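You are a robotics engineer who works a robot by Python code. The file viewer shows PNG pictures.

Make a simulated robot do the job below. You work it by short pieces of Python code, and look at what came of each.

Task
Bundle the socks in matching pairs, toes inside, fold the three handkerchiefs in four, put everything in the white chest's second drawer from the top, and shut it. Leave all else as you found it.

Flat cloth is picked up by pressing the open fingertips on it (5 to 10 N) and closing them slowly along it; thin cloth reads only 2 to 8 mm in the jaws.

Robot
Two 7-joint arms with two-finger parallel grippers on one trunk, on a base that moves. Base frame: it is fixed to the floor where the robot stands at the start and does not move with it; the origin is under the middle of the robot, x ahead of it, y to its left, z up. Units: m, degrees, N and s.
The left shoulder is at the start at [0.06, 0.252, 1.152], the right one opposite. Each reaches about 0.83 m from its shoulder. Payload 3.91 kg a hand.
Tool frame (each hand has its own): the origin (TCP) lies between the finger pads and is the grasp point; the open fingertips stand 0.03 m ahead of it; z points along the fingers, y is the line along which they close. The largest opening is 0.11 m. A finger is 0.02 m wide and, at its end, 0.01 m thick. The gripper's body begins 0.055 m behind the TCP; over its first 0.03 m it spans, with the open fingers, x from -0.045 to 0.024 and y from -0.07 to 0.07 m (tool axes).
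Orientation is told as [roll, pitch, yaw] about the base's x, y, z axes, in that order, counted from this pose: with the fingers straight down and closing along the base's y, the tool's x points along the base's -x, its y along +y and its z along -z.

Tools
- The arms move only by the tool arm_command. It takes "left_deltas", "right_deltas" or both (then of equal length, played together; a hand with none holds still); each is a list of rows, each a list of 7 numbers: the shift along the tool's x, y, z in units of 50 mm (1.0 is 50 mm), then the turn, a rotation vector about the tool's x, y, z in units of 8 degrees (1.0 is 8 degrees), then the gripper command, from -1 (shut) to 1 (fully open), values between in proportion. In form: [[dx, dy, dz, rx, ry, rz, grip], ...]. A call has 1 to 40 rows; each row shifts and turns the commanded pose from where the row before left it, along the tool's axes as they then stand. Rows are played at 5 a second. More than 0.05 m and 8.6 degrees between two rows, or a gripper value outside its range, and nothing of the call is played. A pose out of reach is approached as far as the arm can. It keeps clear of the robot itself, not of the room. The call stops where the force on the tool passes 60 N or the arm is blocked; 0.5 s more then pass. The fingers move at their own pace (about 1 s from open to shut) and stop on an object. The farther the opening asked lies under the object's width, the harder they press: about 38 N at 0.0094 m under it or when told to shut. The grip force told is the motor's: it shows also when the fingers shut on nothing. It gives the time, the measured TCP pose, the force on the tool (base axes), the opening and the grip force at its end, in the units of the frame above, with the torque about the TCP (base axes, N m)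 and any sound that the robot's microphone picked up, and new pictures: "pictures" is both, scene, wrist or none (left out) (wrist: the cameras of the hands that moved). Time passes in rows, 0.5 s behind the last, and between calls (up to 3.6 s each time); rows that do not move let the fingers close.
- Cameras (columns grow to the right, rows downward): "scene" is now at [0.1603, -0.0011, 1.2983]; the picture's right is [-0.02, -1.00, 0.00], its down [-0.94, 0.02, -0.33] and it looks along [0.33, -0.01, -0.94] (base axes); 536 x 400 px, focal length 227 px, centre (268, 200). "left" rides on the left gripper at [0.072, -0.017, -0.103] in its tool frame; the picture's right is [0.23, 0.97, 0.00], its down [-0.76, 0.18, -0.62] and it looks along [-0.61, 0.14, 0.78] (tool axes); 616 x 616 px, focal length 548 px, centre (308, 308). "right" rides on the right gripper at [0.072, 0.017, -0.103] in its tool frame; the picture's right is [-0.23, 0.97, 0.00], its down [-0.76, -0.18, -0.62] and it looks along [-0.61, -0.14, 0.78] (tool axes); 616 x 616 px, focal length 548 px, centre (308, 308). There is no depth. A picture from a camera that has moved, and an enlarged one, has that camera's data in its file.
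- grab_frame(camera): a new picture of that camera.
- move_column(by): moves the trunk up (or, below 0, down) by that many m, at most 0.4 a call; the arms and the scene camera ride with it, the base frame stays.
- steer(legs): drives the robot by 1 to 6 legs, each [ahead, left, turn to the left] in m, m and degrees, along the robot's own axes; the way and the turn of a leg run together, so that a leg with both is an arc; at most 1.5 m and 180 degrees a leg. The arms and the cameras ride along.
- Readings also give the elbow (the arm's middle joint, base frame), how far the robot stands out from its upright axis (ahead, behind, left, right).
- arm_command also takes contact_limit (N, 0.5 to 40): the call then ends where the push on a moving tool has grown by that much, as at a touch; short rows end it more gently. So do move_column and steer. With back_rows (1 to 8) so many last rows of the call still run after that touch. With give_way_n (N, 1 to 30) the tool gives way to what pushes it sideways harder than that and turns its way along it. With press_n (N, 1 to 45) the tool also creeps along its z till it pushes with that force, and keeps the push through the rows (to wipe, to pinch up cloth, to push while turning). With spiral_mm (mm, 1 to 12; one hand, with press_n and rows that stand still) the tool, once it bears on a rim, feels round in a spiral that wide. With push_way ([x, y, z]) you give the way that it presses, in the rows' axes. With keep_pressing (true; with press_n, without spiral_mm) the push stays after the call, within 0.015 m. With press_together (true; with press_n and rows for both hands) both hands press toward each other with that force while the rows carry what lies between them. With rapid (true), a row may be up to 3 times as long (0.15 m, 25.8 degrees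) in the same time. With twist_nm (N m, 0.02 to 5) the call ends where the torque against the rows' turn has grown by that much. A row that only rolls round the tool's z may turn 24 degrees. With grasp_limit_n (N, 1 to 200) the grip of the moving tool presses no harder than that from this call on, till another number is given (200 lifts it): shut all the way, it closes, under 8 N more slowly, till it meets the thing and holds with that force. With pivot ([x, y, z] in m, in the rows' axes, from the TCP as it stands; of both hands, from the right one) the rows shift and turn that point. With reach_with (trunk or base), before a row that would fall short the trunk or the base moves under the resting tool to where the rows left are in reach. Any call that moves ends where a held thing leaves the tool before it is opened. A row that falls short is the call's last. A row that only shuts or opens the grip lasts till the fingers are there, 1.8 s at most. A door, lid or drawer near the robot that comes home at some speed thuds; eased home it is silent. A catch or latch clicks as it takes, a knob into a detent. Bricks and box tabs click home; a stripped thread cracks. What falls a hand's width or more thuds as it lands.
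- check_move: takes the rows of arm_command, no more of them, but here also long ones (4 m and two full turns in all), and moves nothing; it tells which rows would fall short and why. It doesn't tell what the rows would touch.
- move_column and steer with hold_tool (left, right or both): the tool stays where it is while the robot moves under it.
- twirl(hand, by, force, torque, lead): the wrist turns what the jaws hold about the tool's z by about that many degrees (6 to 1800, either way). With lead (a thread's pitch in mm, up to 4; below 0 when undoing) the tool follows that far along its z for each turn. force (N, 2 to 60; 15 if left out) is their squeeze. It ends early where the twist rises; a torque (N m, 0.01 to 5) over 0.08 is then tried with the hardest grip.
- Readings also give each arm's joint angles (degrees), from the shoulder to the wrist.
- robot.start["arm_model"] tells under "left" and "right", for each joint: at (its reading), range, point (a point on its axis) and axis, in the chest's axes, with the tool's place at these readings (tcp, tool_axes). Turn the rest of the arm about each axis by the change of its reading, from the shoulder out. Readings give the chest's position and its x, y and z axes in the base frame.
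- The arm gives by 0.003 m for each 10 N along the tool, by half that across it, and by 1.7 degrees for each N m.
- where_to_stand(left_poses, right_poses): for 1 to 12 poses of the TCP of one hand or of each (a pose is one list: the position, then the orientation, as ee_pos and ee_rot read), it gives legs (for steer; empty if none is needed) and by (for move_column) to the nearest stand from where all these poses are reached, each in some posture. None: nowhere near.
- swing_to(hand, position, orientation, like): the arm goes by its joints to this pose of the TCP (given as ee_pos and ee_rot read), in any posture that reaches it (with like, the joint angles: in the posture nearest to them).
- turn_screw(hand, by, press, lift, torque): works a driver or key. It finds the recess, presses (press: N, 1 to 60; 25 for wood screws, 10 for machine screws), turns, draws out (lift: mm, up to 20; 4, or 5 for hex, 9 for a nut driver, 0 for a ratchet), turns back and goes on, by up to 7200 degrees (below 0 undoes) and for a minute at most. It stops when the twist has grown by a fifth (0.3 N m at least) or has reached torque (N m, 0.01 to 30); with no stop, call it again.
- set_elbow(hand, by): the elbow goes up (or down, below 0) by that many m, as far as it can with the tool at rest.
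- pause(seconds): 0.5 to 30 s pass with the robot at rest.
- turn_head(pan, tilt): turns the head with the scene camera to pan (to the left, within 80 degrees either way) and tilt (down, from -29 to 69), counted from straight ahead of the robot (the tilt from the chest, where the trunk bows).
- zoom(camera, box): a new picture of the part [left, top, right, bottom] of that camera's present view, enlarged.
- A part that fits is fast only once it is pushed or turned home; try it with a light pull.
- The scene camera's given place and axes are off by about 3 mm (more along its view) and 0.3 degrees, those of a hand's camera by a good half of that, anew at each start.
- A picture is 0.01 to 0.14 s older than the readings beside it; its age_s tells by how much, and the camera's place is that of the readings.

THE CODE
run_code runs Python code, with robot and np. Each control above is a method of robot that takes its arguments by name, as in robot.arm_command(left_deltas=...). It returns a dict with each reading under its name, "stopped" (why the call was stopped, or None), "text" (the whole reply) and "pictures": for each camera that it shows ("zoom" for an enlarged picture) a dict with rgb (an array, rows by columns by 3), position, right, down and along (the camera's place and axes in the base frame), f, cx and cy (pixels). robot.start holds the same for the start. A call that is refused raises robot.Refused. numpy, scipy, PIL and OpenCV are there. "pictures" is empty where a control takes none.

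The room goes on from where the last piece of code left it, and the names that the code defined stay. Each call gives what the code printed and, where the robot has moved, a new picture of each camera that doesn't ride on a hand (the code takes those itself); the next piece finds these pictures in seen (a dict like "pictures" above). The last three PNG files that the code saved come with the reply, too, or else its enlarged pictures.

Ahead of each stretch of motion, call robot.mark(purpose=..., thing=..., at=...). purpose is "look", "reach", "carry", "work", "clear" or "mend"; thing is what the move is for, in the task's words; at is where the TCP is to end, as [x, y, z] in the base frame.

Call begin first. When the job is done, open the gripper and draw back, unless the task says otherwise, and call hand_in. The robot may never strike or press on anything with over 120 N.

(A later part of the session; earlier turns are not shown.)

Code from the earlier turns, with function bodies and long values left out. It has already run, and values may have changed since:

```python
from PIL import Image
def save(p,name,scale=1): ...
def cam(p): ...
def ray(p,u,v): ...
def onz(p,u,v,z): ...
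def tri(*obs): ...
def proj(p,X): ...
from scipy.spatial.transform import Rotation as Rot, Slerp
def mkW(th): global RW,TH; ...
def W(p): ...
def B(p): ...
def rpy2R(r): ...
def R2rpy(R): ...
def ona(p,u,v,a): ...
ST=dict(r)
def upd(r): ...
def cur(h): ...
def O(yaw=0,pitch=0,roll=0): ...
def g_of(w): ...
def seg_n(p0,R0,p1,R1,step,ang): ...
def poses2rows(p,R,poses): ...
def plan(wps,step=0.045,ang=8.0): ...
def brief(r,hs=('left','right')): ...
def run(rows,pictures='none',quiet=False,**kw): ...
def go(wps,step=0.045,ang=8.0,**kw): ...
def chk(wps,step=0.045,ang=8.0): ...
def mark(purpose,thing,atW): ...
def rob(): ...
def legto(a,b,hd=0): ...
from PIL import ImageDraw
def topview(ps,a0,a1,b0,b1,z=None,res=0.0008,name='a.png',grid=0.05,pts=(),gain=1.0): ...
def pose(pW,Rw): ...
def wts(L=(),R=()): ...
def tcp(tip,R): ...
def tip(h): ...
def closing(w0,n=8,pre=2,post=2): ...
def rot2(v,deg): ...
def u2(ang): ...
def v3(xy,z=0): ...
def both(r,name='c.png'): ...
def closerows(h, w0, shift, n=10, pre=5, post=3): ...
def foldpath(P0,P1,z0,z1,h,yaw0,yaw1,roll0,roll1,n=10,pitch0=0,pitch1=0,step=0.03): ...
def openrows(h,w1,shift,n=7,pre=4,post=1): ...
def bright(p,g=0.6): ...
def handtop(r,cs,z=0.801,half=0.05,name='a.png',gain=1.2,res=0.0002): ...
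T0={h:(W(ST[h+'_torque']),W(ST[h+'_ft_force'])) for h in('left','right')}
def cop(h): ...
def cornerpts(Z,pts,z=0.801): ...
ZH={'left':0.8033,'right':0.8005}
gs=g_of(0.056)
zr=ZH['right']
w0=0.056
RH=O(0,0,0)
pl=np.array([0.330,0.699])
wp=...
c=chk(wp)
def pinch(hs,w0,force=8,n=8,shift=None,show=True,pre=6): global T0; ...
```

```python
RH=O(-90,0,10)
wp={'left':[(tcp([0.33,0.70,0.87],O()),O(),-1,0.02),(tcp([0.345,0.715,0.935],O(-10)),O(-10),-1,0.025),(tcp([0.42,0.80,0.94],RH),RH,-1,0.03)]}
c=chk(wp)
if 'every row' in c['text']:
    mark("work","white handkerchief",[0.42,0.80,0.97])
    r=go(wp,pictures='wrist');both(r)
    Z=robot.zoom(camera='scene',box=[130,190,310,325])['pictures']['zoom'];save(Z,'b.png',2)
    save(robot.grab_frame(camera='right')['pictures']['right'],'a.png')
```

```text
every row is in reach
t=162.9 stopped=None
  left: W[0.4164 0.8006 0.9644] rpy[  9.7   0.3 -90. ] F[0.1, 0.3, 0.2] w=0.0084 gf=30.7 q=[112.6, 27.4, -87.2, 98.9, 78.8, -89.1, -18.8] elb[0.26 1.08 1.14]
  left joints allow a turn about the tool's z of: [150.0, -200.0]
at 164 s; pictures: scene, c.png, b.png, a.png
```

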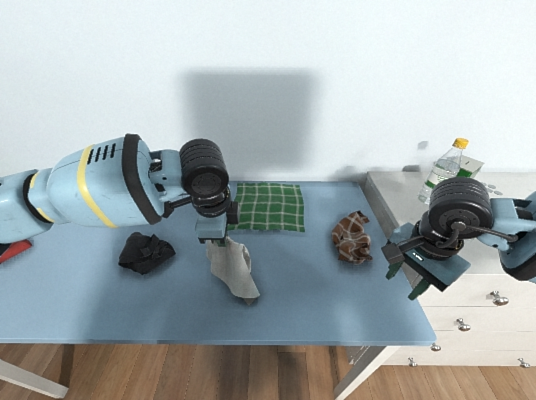

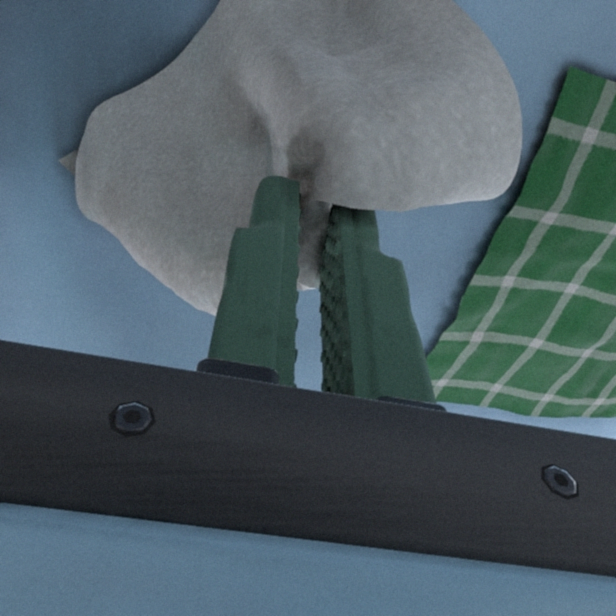

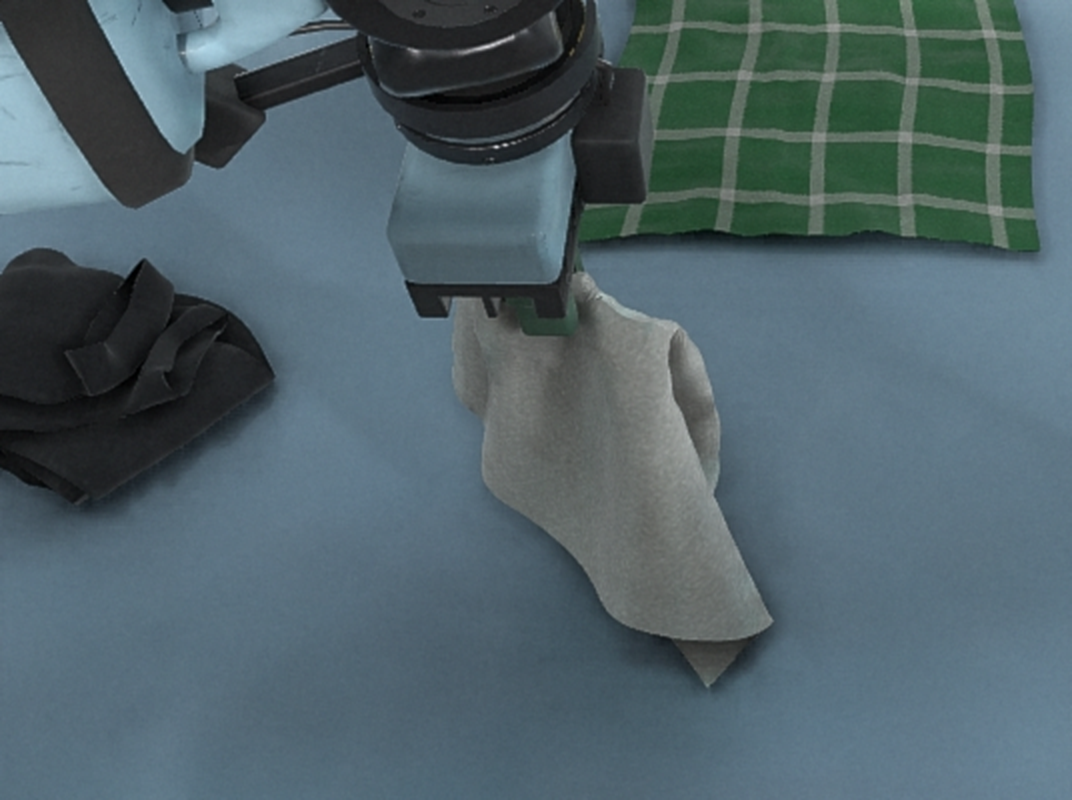

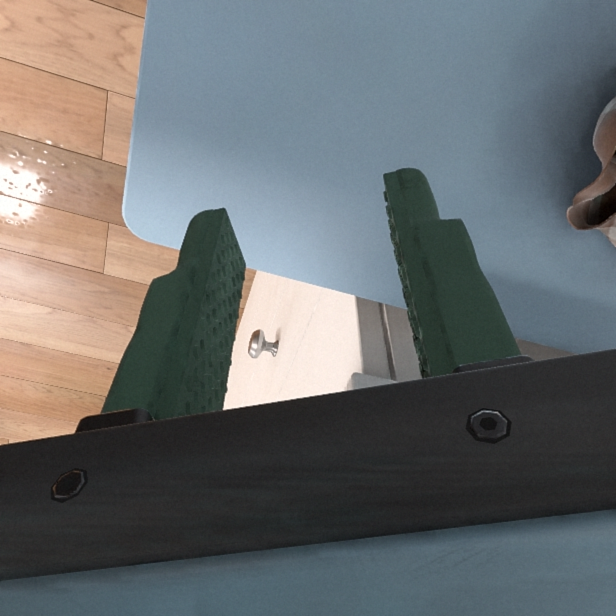

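```python
path=[(0.385,0.922,20),(0.335,0.882,33),(0.290,0.842,44),(0.258,0.816,48)]
wp={'left':[(tcp([a,0.79,z],O(-90,0,ro)),O(-90,0,ro),-1,0.015) for a,z,ro in path]}
c=chk(wp)
if 'every row' in c['text']:
    mark("work","white handkerchief",[0.236,0.79,0.836])
    r=go(wp,pictures='wrist');both(r)
    Z=robot.zoom(camera='scene',box=[140,240,320,375])['pictures']['zoom'];save(Z,'b.png',2)
```

```text
every row is in reach
t=167.8 stopped=None
  left: W[0.2354 0.79   0.8365] rpy[ 48.   -0.2 -90.3] F[0.3, 0.2, 0.6] w=0.0084 gf=31.0 q=[94.1, 22.1, -118.8, 137.4, 8.5, -107.9, 29.4] elb[0.24 1.06 1.02]
  left joints allow a turn about the tool's z of: [240.0, -230.0]
at 168 s; pictures: scene, c.png, b.png
```

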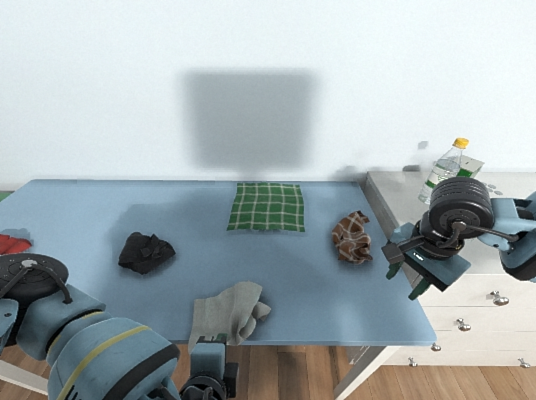

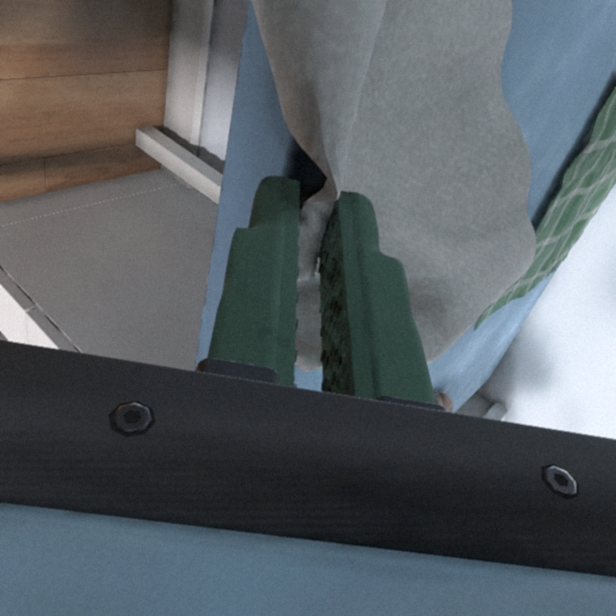

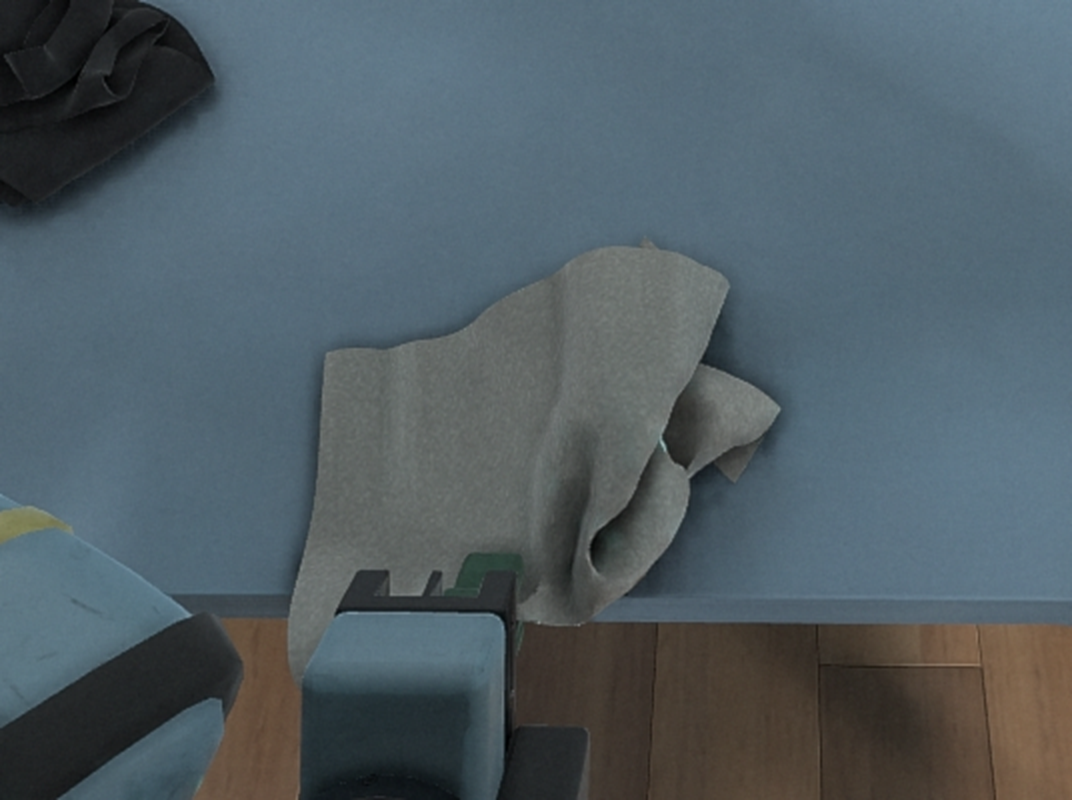

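```python
p,R=cur('left')
mark("mend","white handkerchief",[0.10,0.95,0.90])
go({'left':[(p+0.010*R[:,1],R,g_of(0.04),0.003),(None,None,None),(p+0.01*R[:,1]+[-0.035,0,0.004],R,g_of(0.05),0.015)]},quiet=True)
r=upd(robot.steer(legs=[legto(-0.26,0.78)]));brief(r);print(rob())
Z=robot.zoom(camera='scene',box=[215,215,315,290])['pictures']['zoom'];save(Z,'b.png',2)
topview([Z],0.19,0.42,0.65,0.90,name='a.png',res=0.0003,z=0.805,grid=0.02,gain=1.2)
both({'pictures':{c:robot.grab_frame(camera=c)['pictures'][c] for c in ('left','right')}})
```

```text
t=171.8 stopped=None
  left: W[0.0562 0.8662 0.8482] rpy[ 48.   -0.2 -90.5] F[0.3, 0.2, 0.6] w=0.0503 gf=0.1 q=[91.8, 20.1, -118.8, 141.7, 7.5, -114.8, 30.2] elb[0.09 1.12 1.01]
  right: W[0.1783 0.4957 0.93  ] rpy[  0.1   0.1 -60.1] F[0.1, -0.2, -0.5] w=0.0414 gf=0.0 q=[103.7, 60.0, -82.2, 117.8, -96.0, 90.6, -62.7] elb[-0.01  0.25  1.12]
(array([-0.259 ,  0.7777]), np.float64(0.0))
at 172 s; pictures: scene, b.png, a.png, c.png
```

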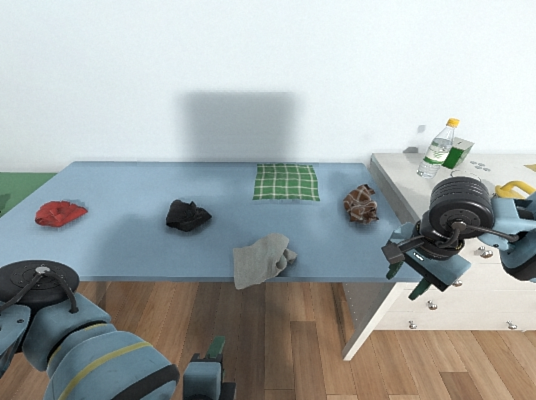

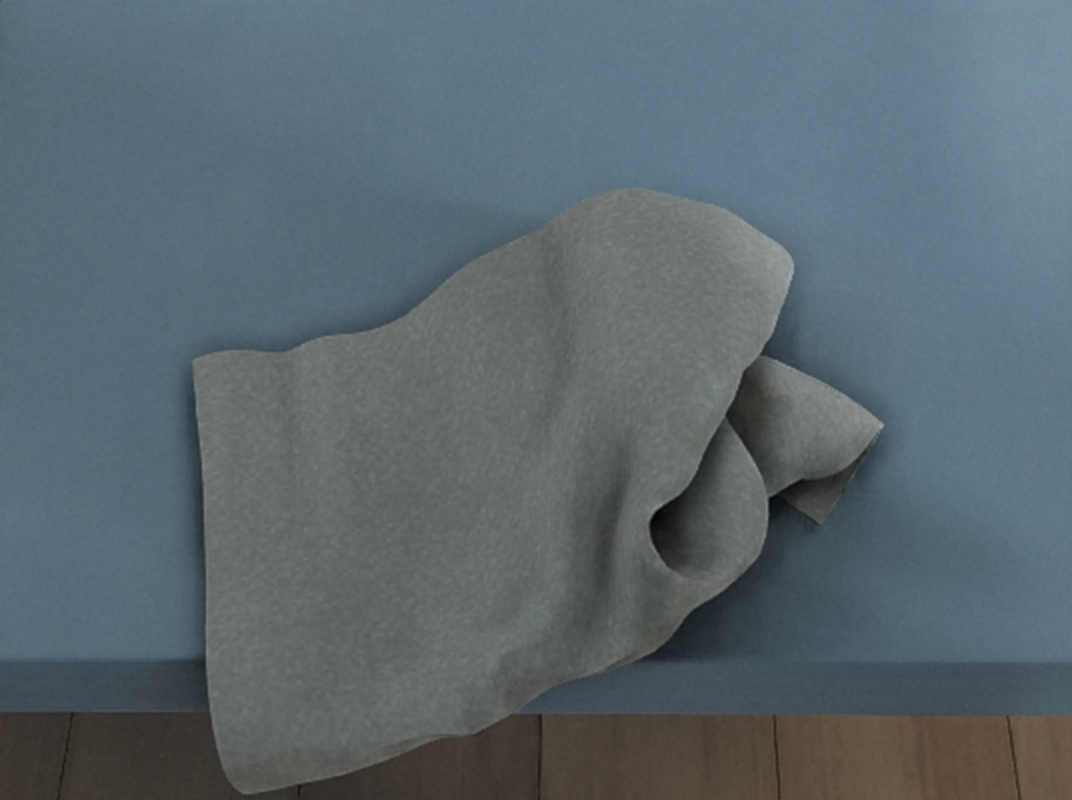

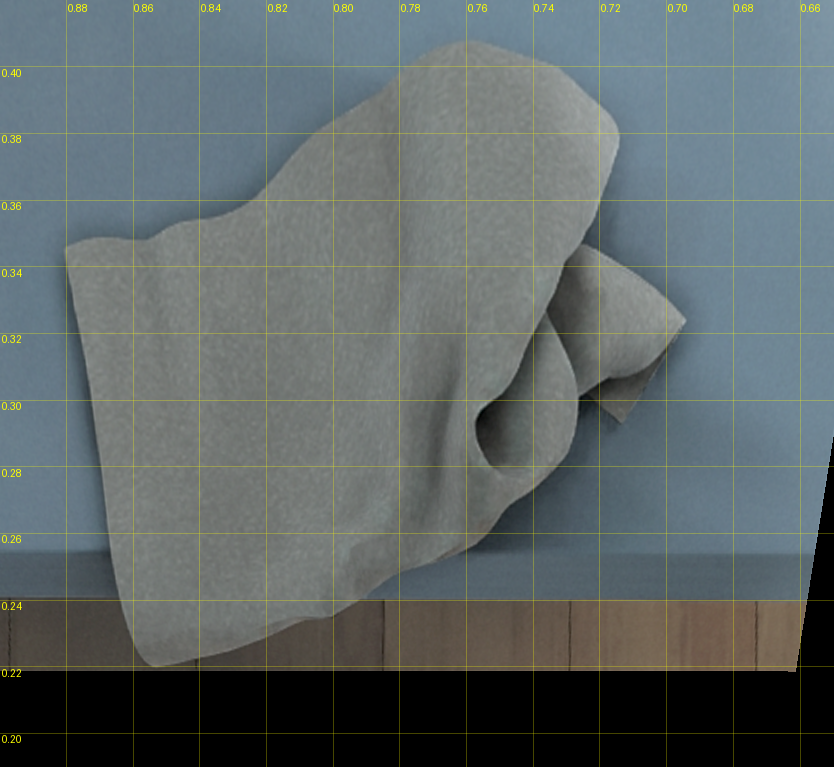

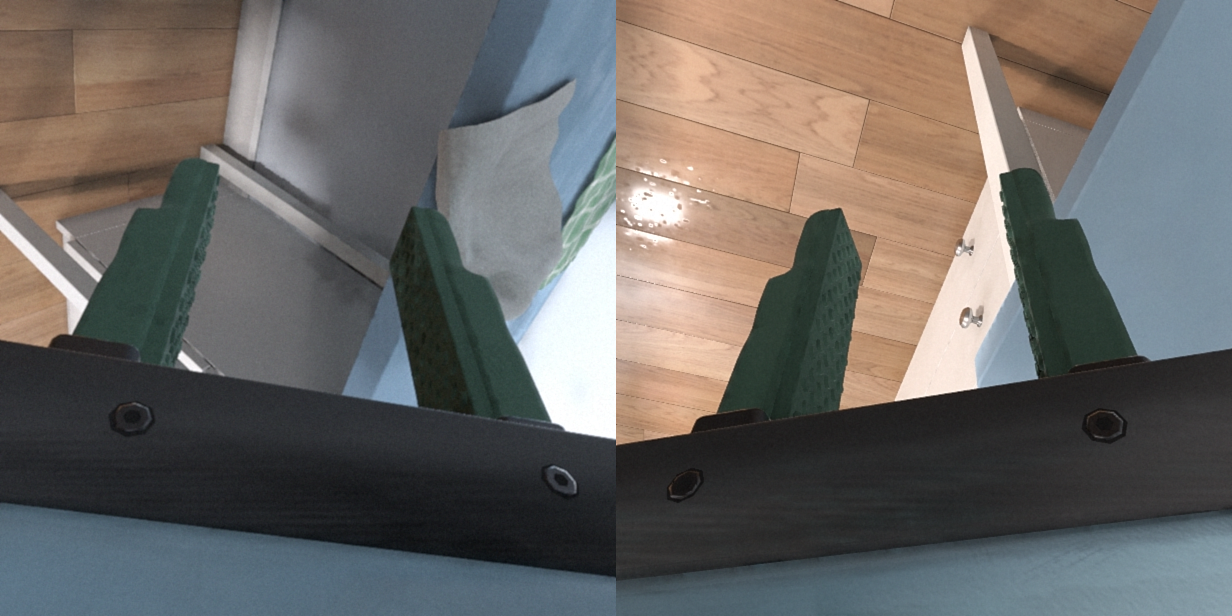

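```python
w0=0.040;RH=O(-34);pl=np.array([0.330,0.846])
stand=np.array([-0.14,0.78]);d=stand-rob()[0]
mark("mend","white handkerchief",[*pl,0.835])
wp={'left':[(tcp([0.14,0.86,0.88],O(-60,0,22)),O(-60,0,22),g_of(w0)),(tcp([*(pl-d),0.88],RH),RH,g_of(w0))]}
c=chk(wp)
if 'every row' in c['text']:
    go(wp,quiet=True)
    r=upd(robot.steer(legs=[legto(*stand)]));print(rob())
    r=go({'left':[(tcp([*pl,0.83],RH),RH,g_of(w0))]},pictures='wrist');both(r)
    handtop(r,{'left':pl},z=0.803,half=0.06)
```

```text
every row is in reach
(array([-0.1474,  0.778 ]), np.float64(-0.10000000000000142))
t=176.7 stopped=None
  left: W[0.3302 0.846  0.8606] rpy[ -0.    0.1 -34.1] F[-0.1, 0.0, 0.5] w=0.0391 gf=0.0 q=[96.1, 22.9, -83.7, 98.1, 72.5, -91.3, 40.1] elb[0.22 1.13 1.05]
  left joints allow a turn about the tool's z of: [210.0, -140.0]
at 177 s; pictures: scene, c.png, a.png
```

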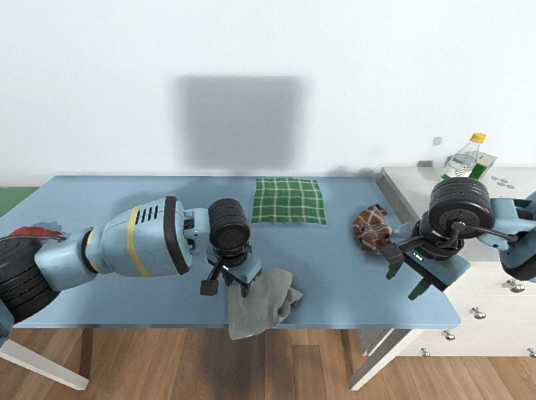

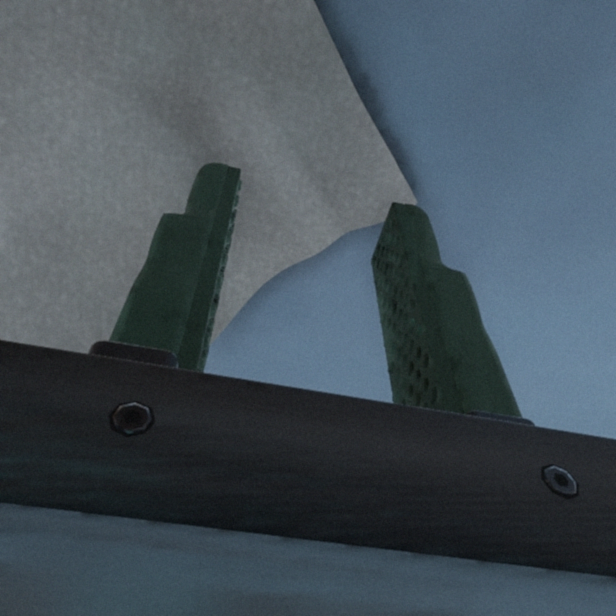

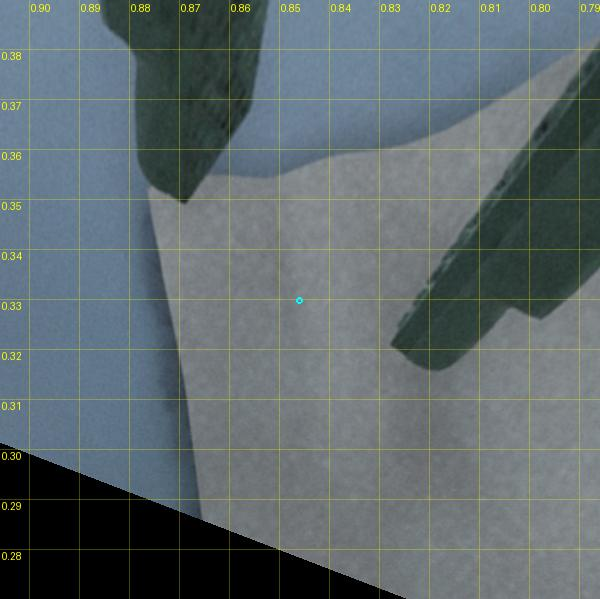

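```python
pl=np.array([0.335,0.8495])
go({'left':[(tcp([*pl,0.810],RH),RH,g_of(w0),0.012)]},quiet=True)
r=pinch(['left'],w0,force=8,n=8)
```

```text
t=187.6 stopped=None
  left: W[0.3341 0.8491 0.8337] rpy[ -0.   -0.3 -33.7] F[-0.3, -0.2, 9.2] w=0.0019 gf=37.7 q=[93.3, 23.0, -84.3, 95.9, 69.7, -88.8, 38.6] elb[0.21 1.13 1.04]
  left_mean force: [-0.23, -0.64, 7.61]
  right_mean force: [0.03, 0.11, -0.47]
  left joints allow a turn about the tool's z of: [210.0, -150.0]
[array([0.3342, 0.849 , 0.8037])]
at 188 s; pictures: scene, c.png
```

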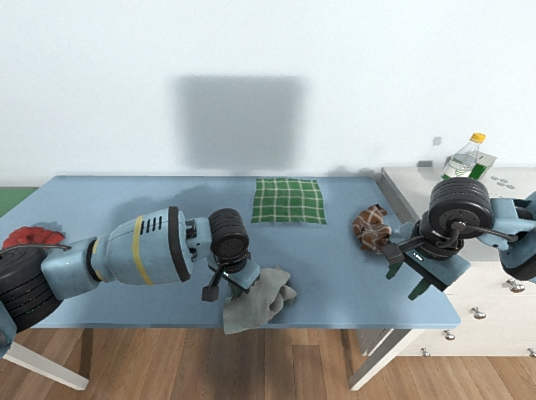

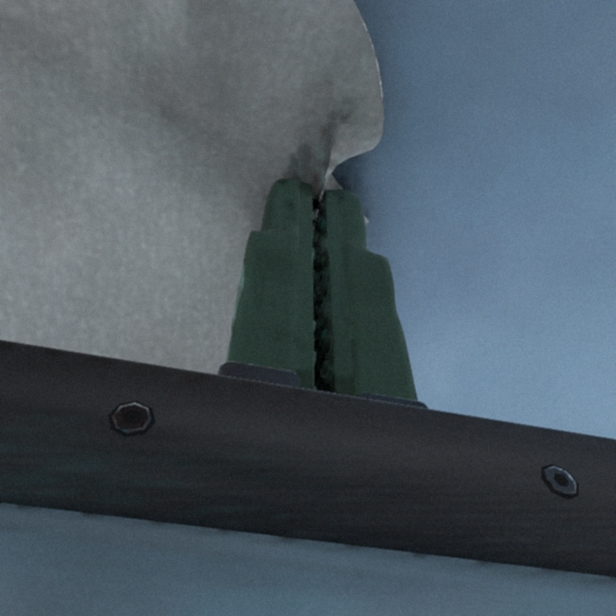

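```python
RH=O(-90,-35,0)
wp={'left':[(tcp([0.35,0.84,0.87],O(-36)),O(-36),-1,0.025),(tcp([0.39,0.80,1.0],O(-60,-15)),O(-60,-15),-1,0.035),(tcp([0.42,0.77,1.14],RH),RH,-1,0.035)]}
c=chk(wp)
if 'every row' in c['text']:
    mark("mend","white handkerchief",[0.42,0.787,1.165])
    r=go(wp,pictures='both');both(r)
    Z=robot.zoom(camera='scene',box=[150,110,390,290])['pictures']['zoom'];save(Z,'b.png',2)
```

```text
every row is in reach
t=190.5 stopped=None
  left: W[0.4194 0.787  1.1608] rpy[  0.  -35.2 -90.4] F[-0.2, 0.2, 0.3] w=0.0019 gf=38.0 q=[113.7, 15.7, -56.3, 74.5, 97.8, -91.4, -29.5] elb[0.24 1.1  1.16]
  left joints allow a turn about the tool's z of: [140.0, -200.0]
at 192 s; pictures: scene, c.png, b.png
```

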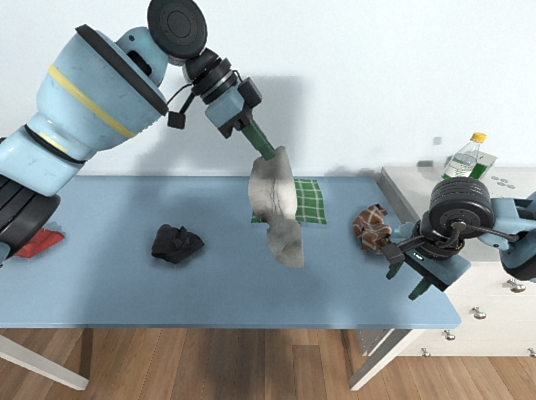

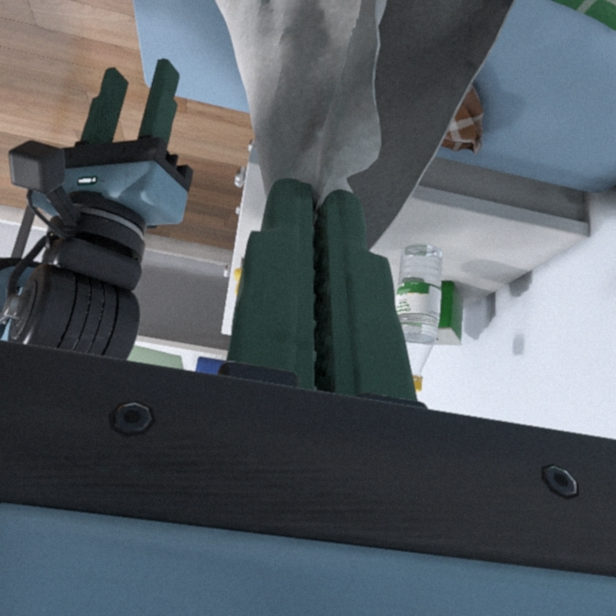

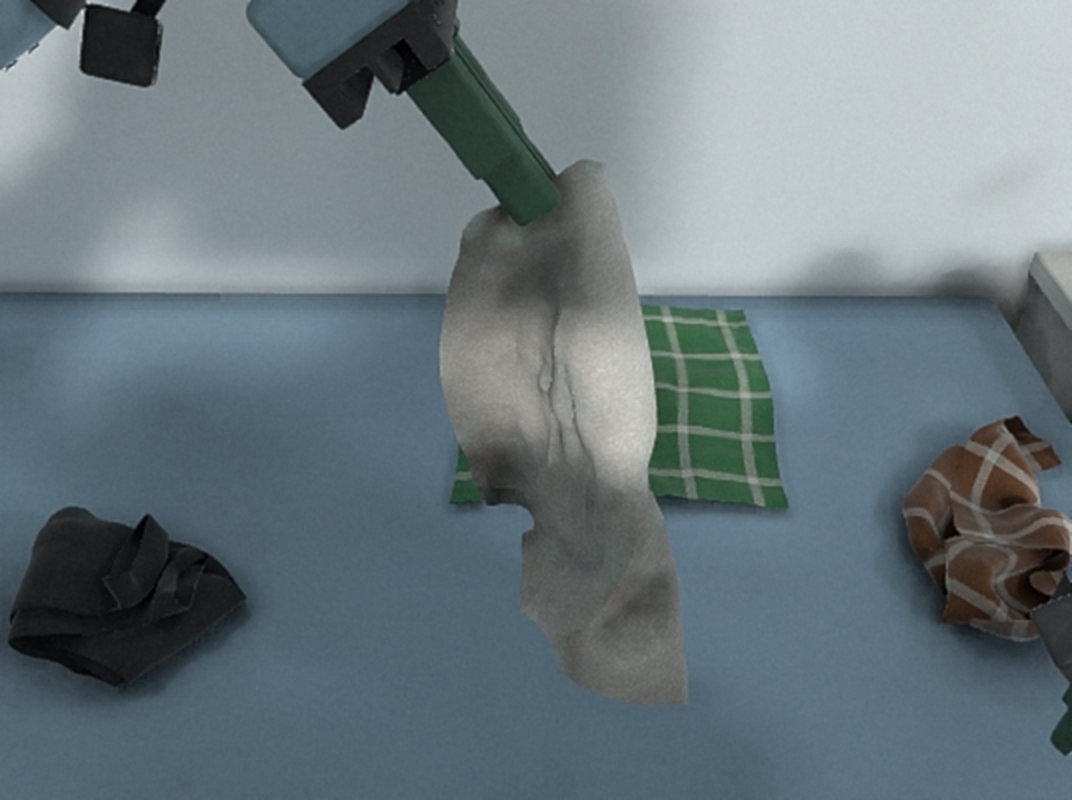

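```python
RR=O(-90,70,0)
wp={'right':[(tcp([0.43,0.61,0.925],RR),RR,g_of(0.05))]}
c=chk(wp)
if 'every row' in c['text']:
    mark("mend","white handkerchief",[0.43,0.58,0.935])
    r=go(wp,pictures='both');H1=r['pictures']['right'];Image.fromarray(H1['rgb'][::-1,::-1]).resize((924,924)).save('c.png')
    Z=robot.zoom(camera='scene',box=[200,140,380,275])['pictures']['zoom'];save(Z,'b.png',2)
```

```text
every row is in reach
t=196.8 stopped=None
  right: W[0.4305 0.5812 0.9357] rpy[ -0.4  70.  -90.6] F[-0.4, 0.5, -0.4] w=0.0504 gf=0.1 q=[82.5, 45.1, -61.7, 72.9, -43.0, 67.6, -84.7] elb[0.14 0.31 1.03]
  right joints allow a turn about the tool's z of: [300.0, -90.0]
at 197 s; pictures: scene, c.png, b.png
```

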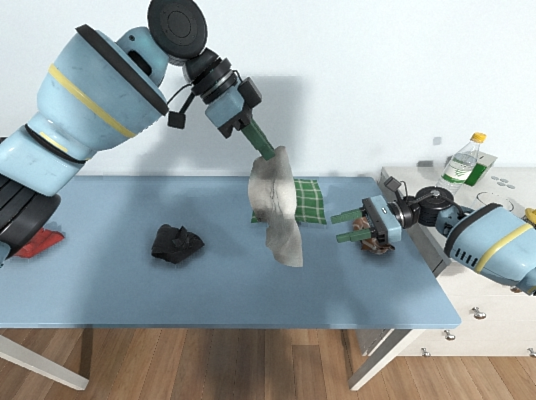

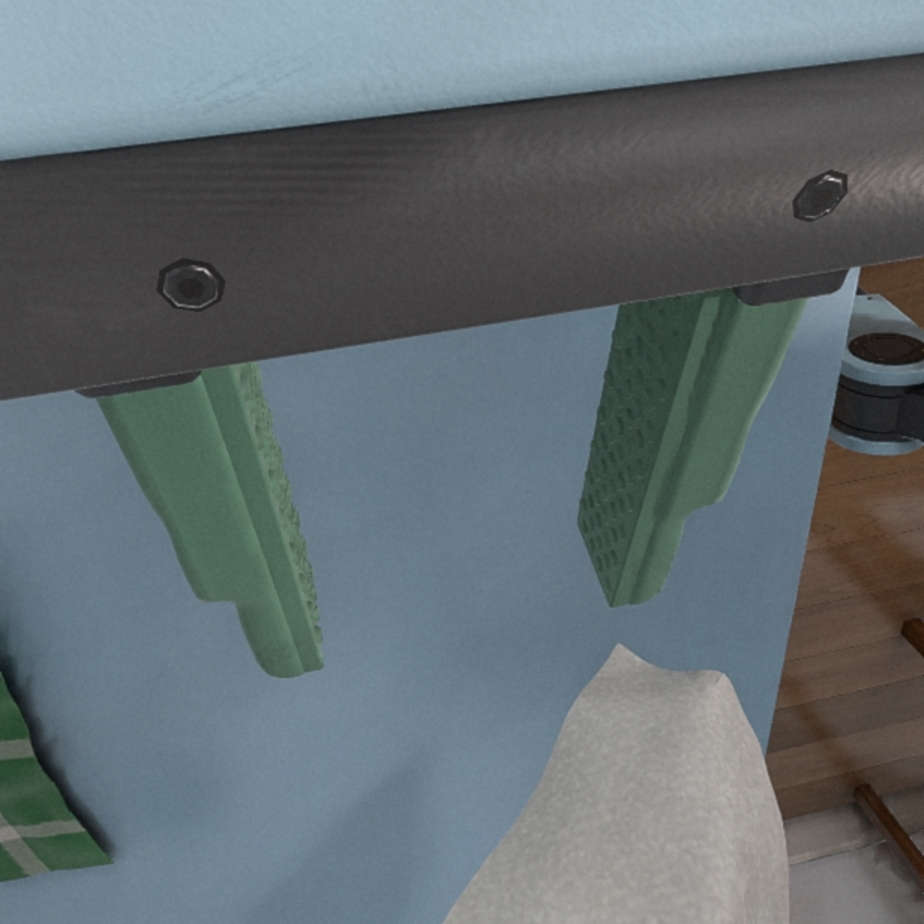

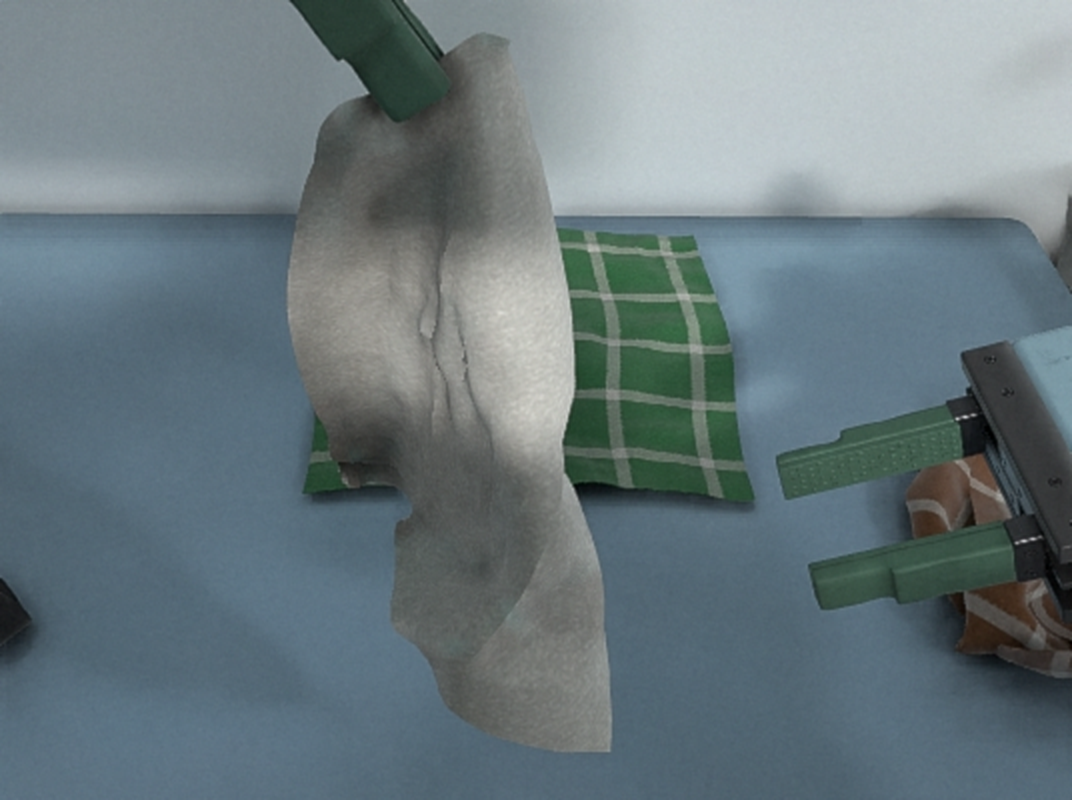

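```python
x,e=tri((Z,305,375),(H1,204,186));print(W(x),e)
RR=O(-90,90,0)
wp={'right':[(tcp([0.45,0.61,0.945],RR),RR,g_of(0.05))]}
c=chk(wp)
if 'every row' in c['text']:
    r=go(wp,pictures='both');H1=r['pictures']['right'];save(H1,'c.png',1.5)
    save(robot.grab_frame(camera='left')['pictures']['left'],'a.png')
```

```text
[0.3705 0.6972 0.8584] [0.0037, 0.0037]
every row is in reach
t=197.9 stopped=None
  right: W[0.449  0.5796 0.9445] rpy[109.3  89.6  19.5] F[0.1, 0.0, -0.4] w=0.0504 gf=0.0 q=[77.1, 36.5, -52.8, 57.4, -29.8, 77.7, -97.0] elb[0.15 0.35 0.99]
  right joints allow a turn about the tool's z of: [300.0, -80.0]
at 198 s; pictures: scene, c.png, a.png
```

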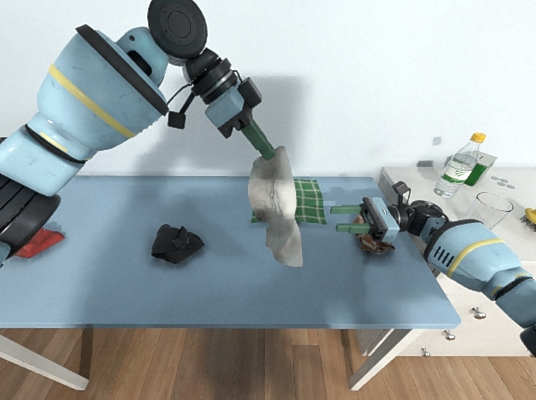

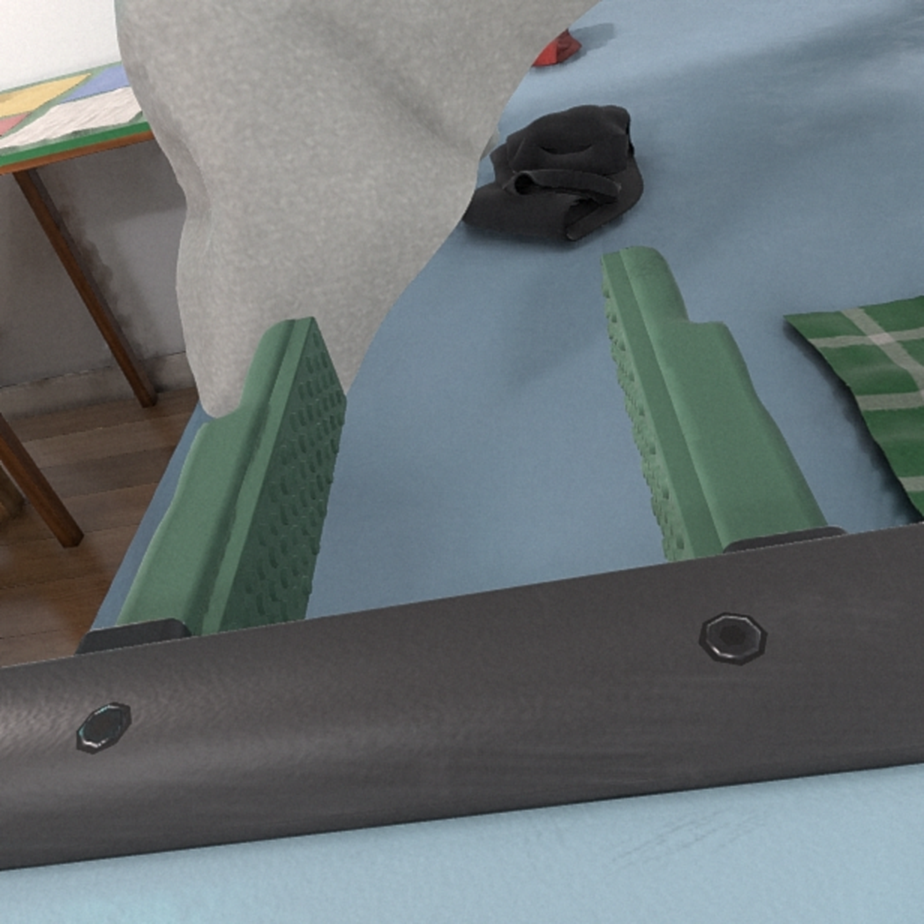

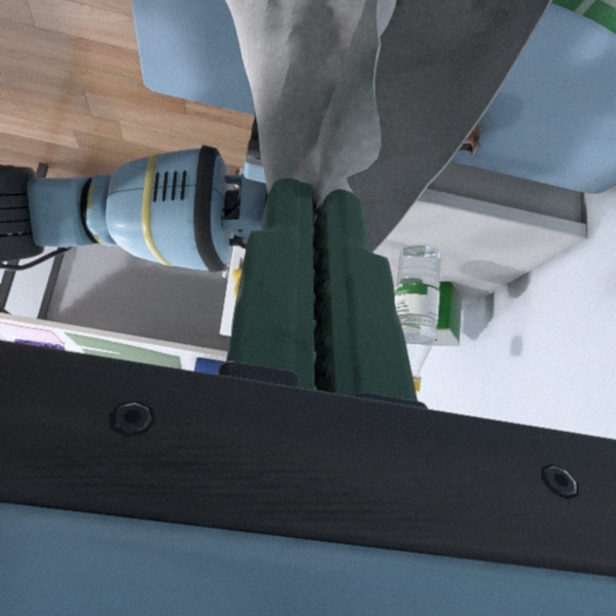

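```python
RH=O(-170,0,30)
wp={'left':[(tcp([0.43,0.81,1.13],RH),RH,-1,0.035)]}
c=chk(wp,ang=6)
if 'every row' in c['text']:
    r=go(wp,ang=6)
    r=upd(robot.pause(seconds=1.0))
    Z=robot.zoom(camera='scene',box=[180,130,380,280])['pictures']['zoom'];save(Z,'b.png',2)
    H1=robot.grab_frame(camera='right')['pictures']['right'];HL=robot.grab_frame(camera='left')['pictures']['left']
    both({'pictures':{'left':HL,'right':H1}})
```

```text
every row is in reach
t=201.3 stopped=None
  left: W[0.4272 0.8248 1.1565] rpy[  29.9    0.  -170.1] F[0.2, 0.2, 0.5] w=0.0019 gf=38.7 q=[113.6, 19.7, -56.6, 78.5, 92.8, -94.1, -110.4] elb[0.24 1.12 1.16]
  left joints allow a turn about the tool's z of: [60.0, -280.0]
at 203 s; pictures: scene, b.png, c.png
```

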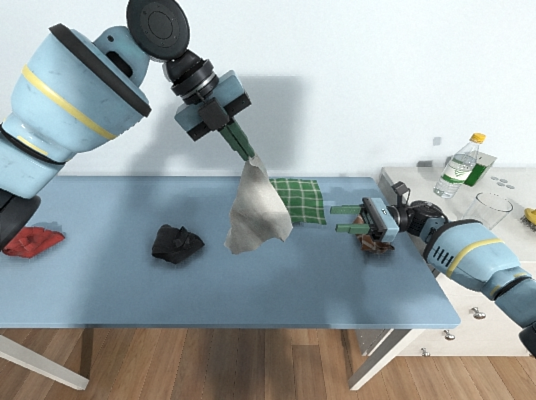

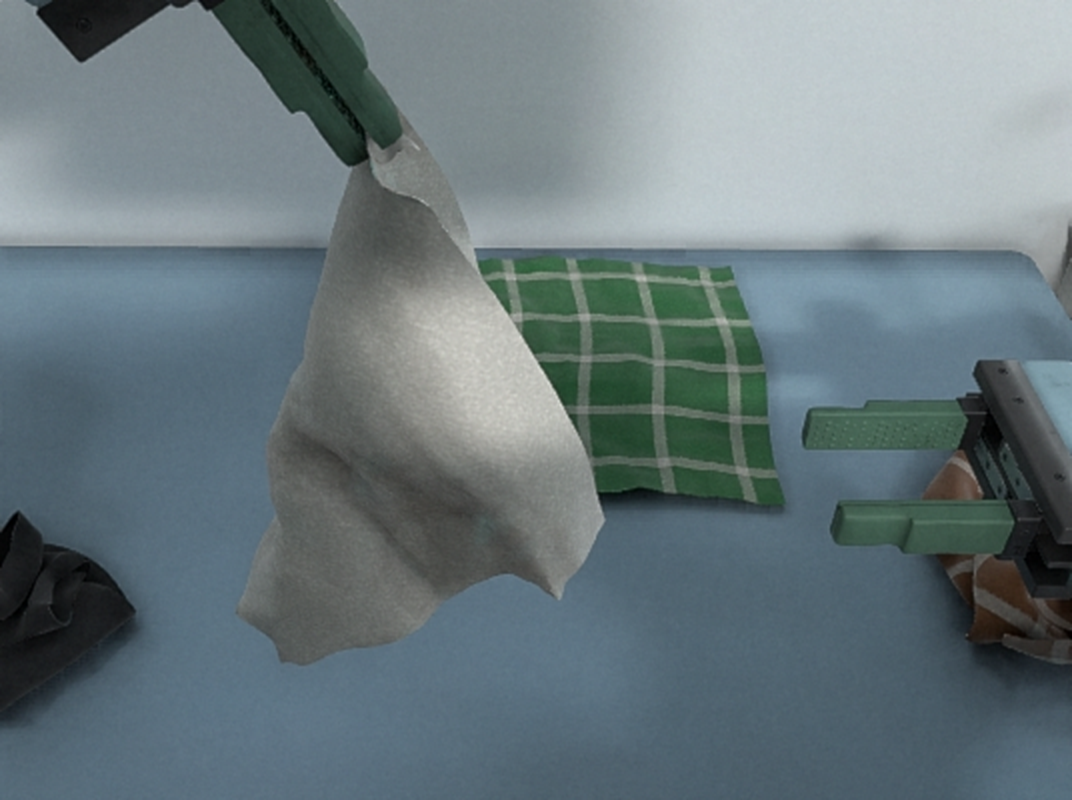

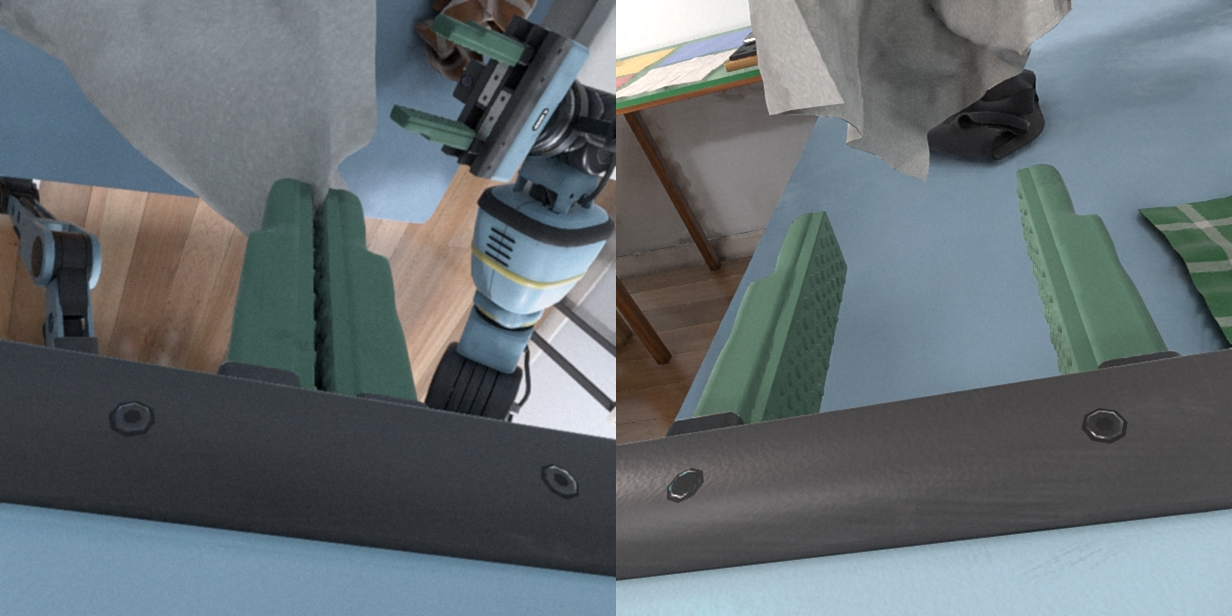

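```python
x,e=tri((Z,280,299),(H1,154,114));print(W(x),e,np.linalg.norm(W(x)-tip('left')))
def epi(pa,uv,pb,ds=np.arange(0.3,0.8,0.01)):
    o,d=ray(pa,*uv);return [proj(pb,o+d*s) for s in ds]
def drawepi(pa,uvs,pb,name,scale=1.5,ds=np.arange(0.3,0.8,0.005)):
    im=Image.fromarray(pb['rgb']).resize((int(pb['rgb'].shape[1]*scale),int(pb['rgb'].shape[0]*scale)),Image.LANCZOS);dr=ImageDraw.Draw(im)
    for uv,col in zip(uvs,['red','yellow','cyan','magenta','lime']):
        dr.line([tuple(q*scale) for q in epi(pa,uv,pb,ds)],fill=col)
    im.save(name)
drawepi(Z,[(280,299),(302,260),(255,287),(142,331)],H1,'a.png')
Zs=robot.zoom(camera='scene',box=[255,195,315,255])['pictures']['zoom'];save(Zs,'b.png',2)
```

```text
[0.3731 0.7424 0.9436] [0.0003, 0.0003] 0.20624636882018138
at 203 s; pictures: a.png, b.png
```

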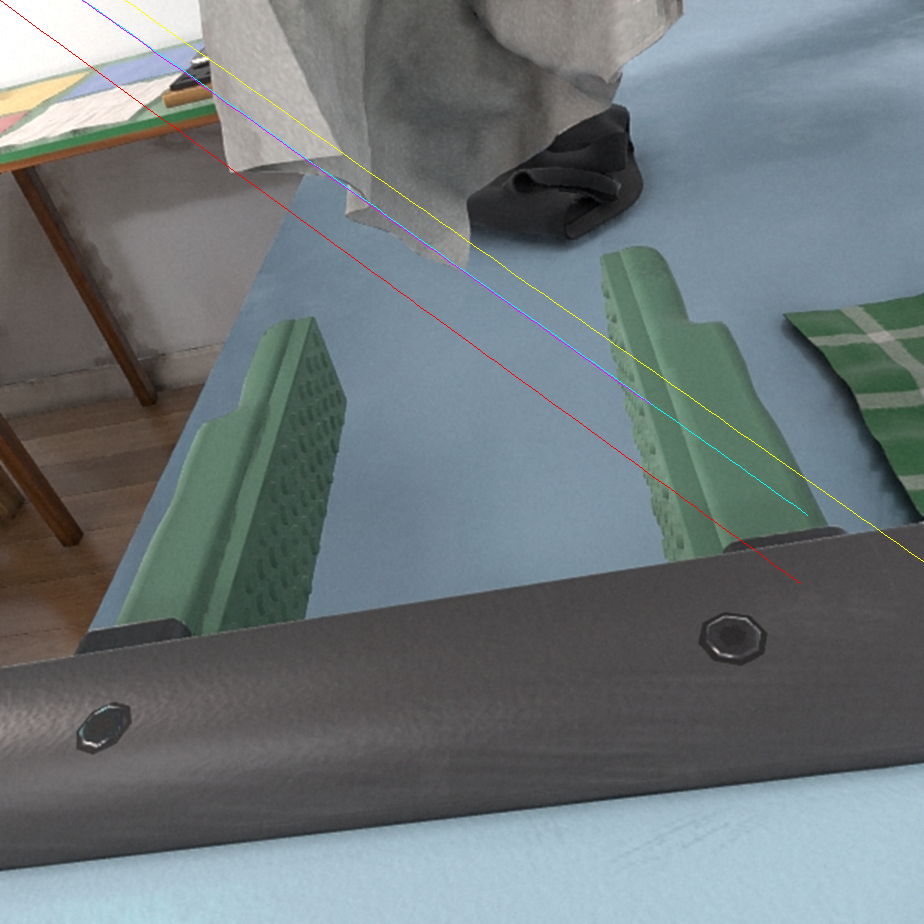

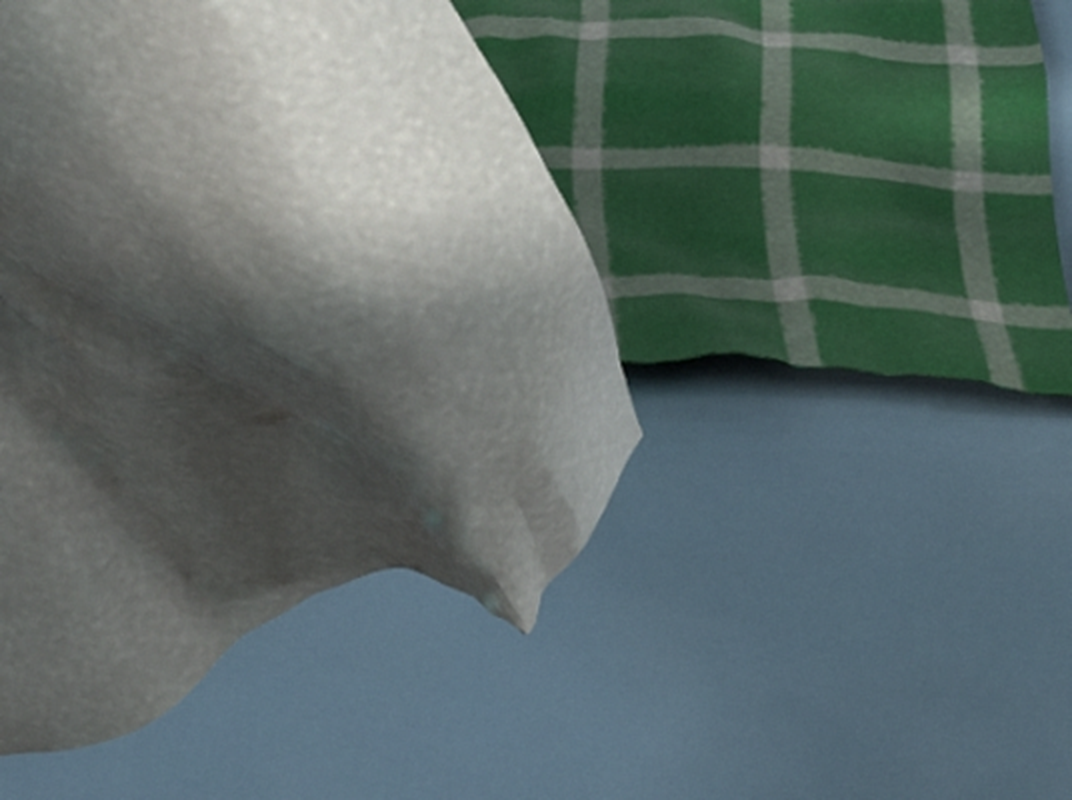

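```python
x,e=tri((Z,302,260),(H1,229,103));Bc=W(x);print(Bc,e,np.linalg.norm(Bc-tip('left')))
rel=rot2((Bc-tip('left'))[:2],-55);print(rel)
zt=np.array([-0.08,-0.45,-0.89]);
def Oz(yaw,zdir):
    # tool at this yaw, then tipped the shortest way so that its z points along zdir
    zdir=np.array(zdir,float);zdir/=np.linalg.norm(zdir);z0=np.array([0,0,-1.])
    ax=np.cross(z0,zdir);s=np.linalg.norm(ax)
    if s<1e-9: return O(yaw)
    return Rot.from_rotvec(ax/s*np.arctan2(s,z0@zdir)).as_matrix()@O(yaw)
RH=Oz(-225,cur('left')[1][:,2])
RR=O(-85,90,0)
tl=np.array([0.46,0.79,1.12])
wp={'left':[(tcp(tl,RH),RH,-1,0.035)],'right':[(tcp([0.41,0.62,0.945],RR),RR,g_of(0.05))]}
c=chk(wp,ang=6)
def look2(box,h='right'):
    global Z,H1
    Z=robot.zoom(camera='scene',box=box)['pictures']['zoom'];save(Z,'b.png',2)
    H1=robot.grab_frame(camera=h)['pictures'][h];save(H1,'a.png',1.5)
if 'every row' in c['text']:
    r=go(wp,ang=6)
    r=upd(robot.pause(seconds=1.0))
    look2([190,150,370,285])
```

```text
[0.4146 0.7208 0.9466] [0.0001, 0.0001] 0.2044554588264316
[-0.0818 -0.0386]
every row is in reach
t=205.5 stopped=None
  left: W[0.4578 0.8039 1.1468] rpy[ 18.   24.  138.8] F[0.1, 0.3, 0.6] w=0.0019 gf=37.9 q=[114.0, 13.7, -56.7, 68.1, 89.5, -93.5, -170.6] elb[0.25 1.09 1.16]
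  right: W[0.4127 0.5904 0.9451] rpy[ -90.1   89.8 -175.2] F[0.2, -0.1, -0.1] w=0.0504 gf=0.1 q=[73.8, 39.7, -52.9, 66.2, -29.7, 77.3, -95.5] elb[0.13 0.33 0.99]
  left joints allow a turn about the tool's z of: [0.0, -340.0]
  right joints allow a turn about the tool's z of: [300.0, -90.0]
at 208 s; pictures: scene, b.png, a.png
```

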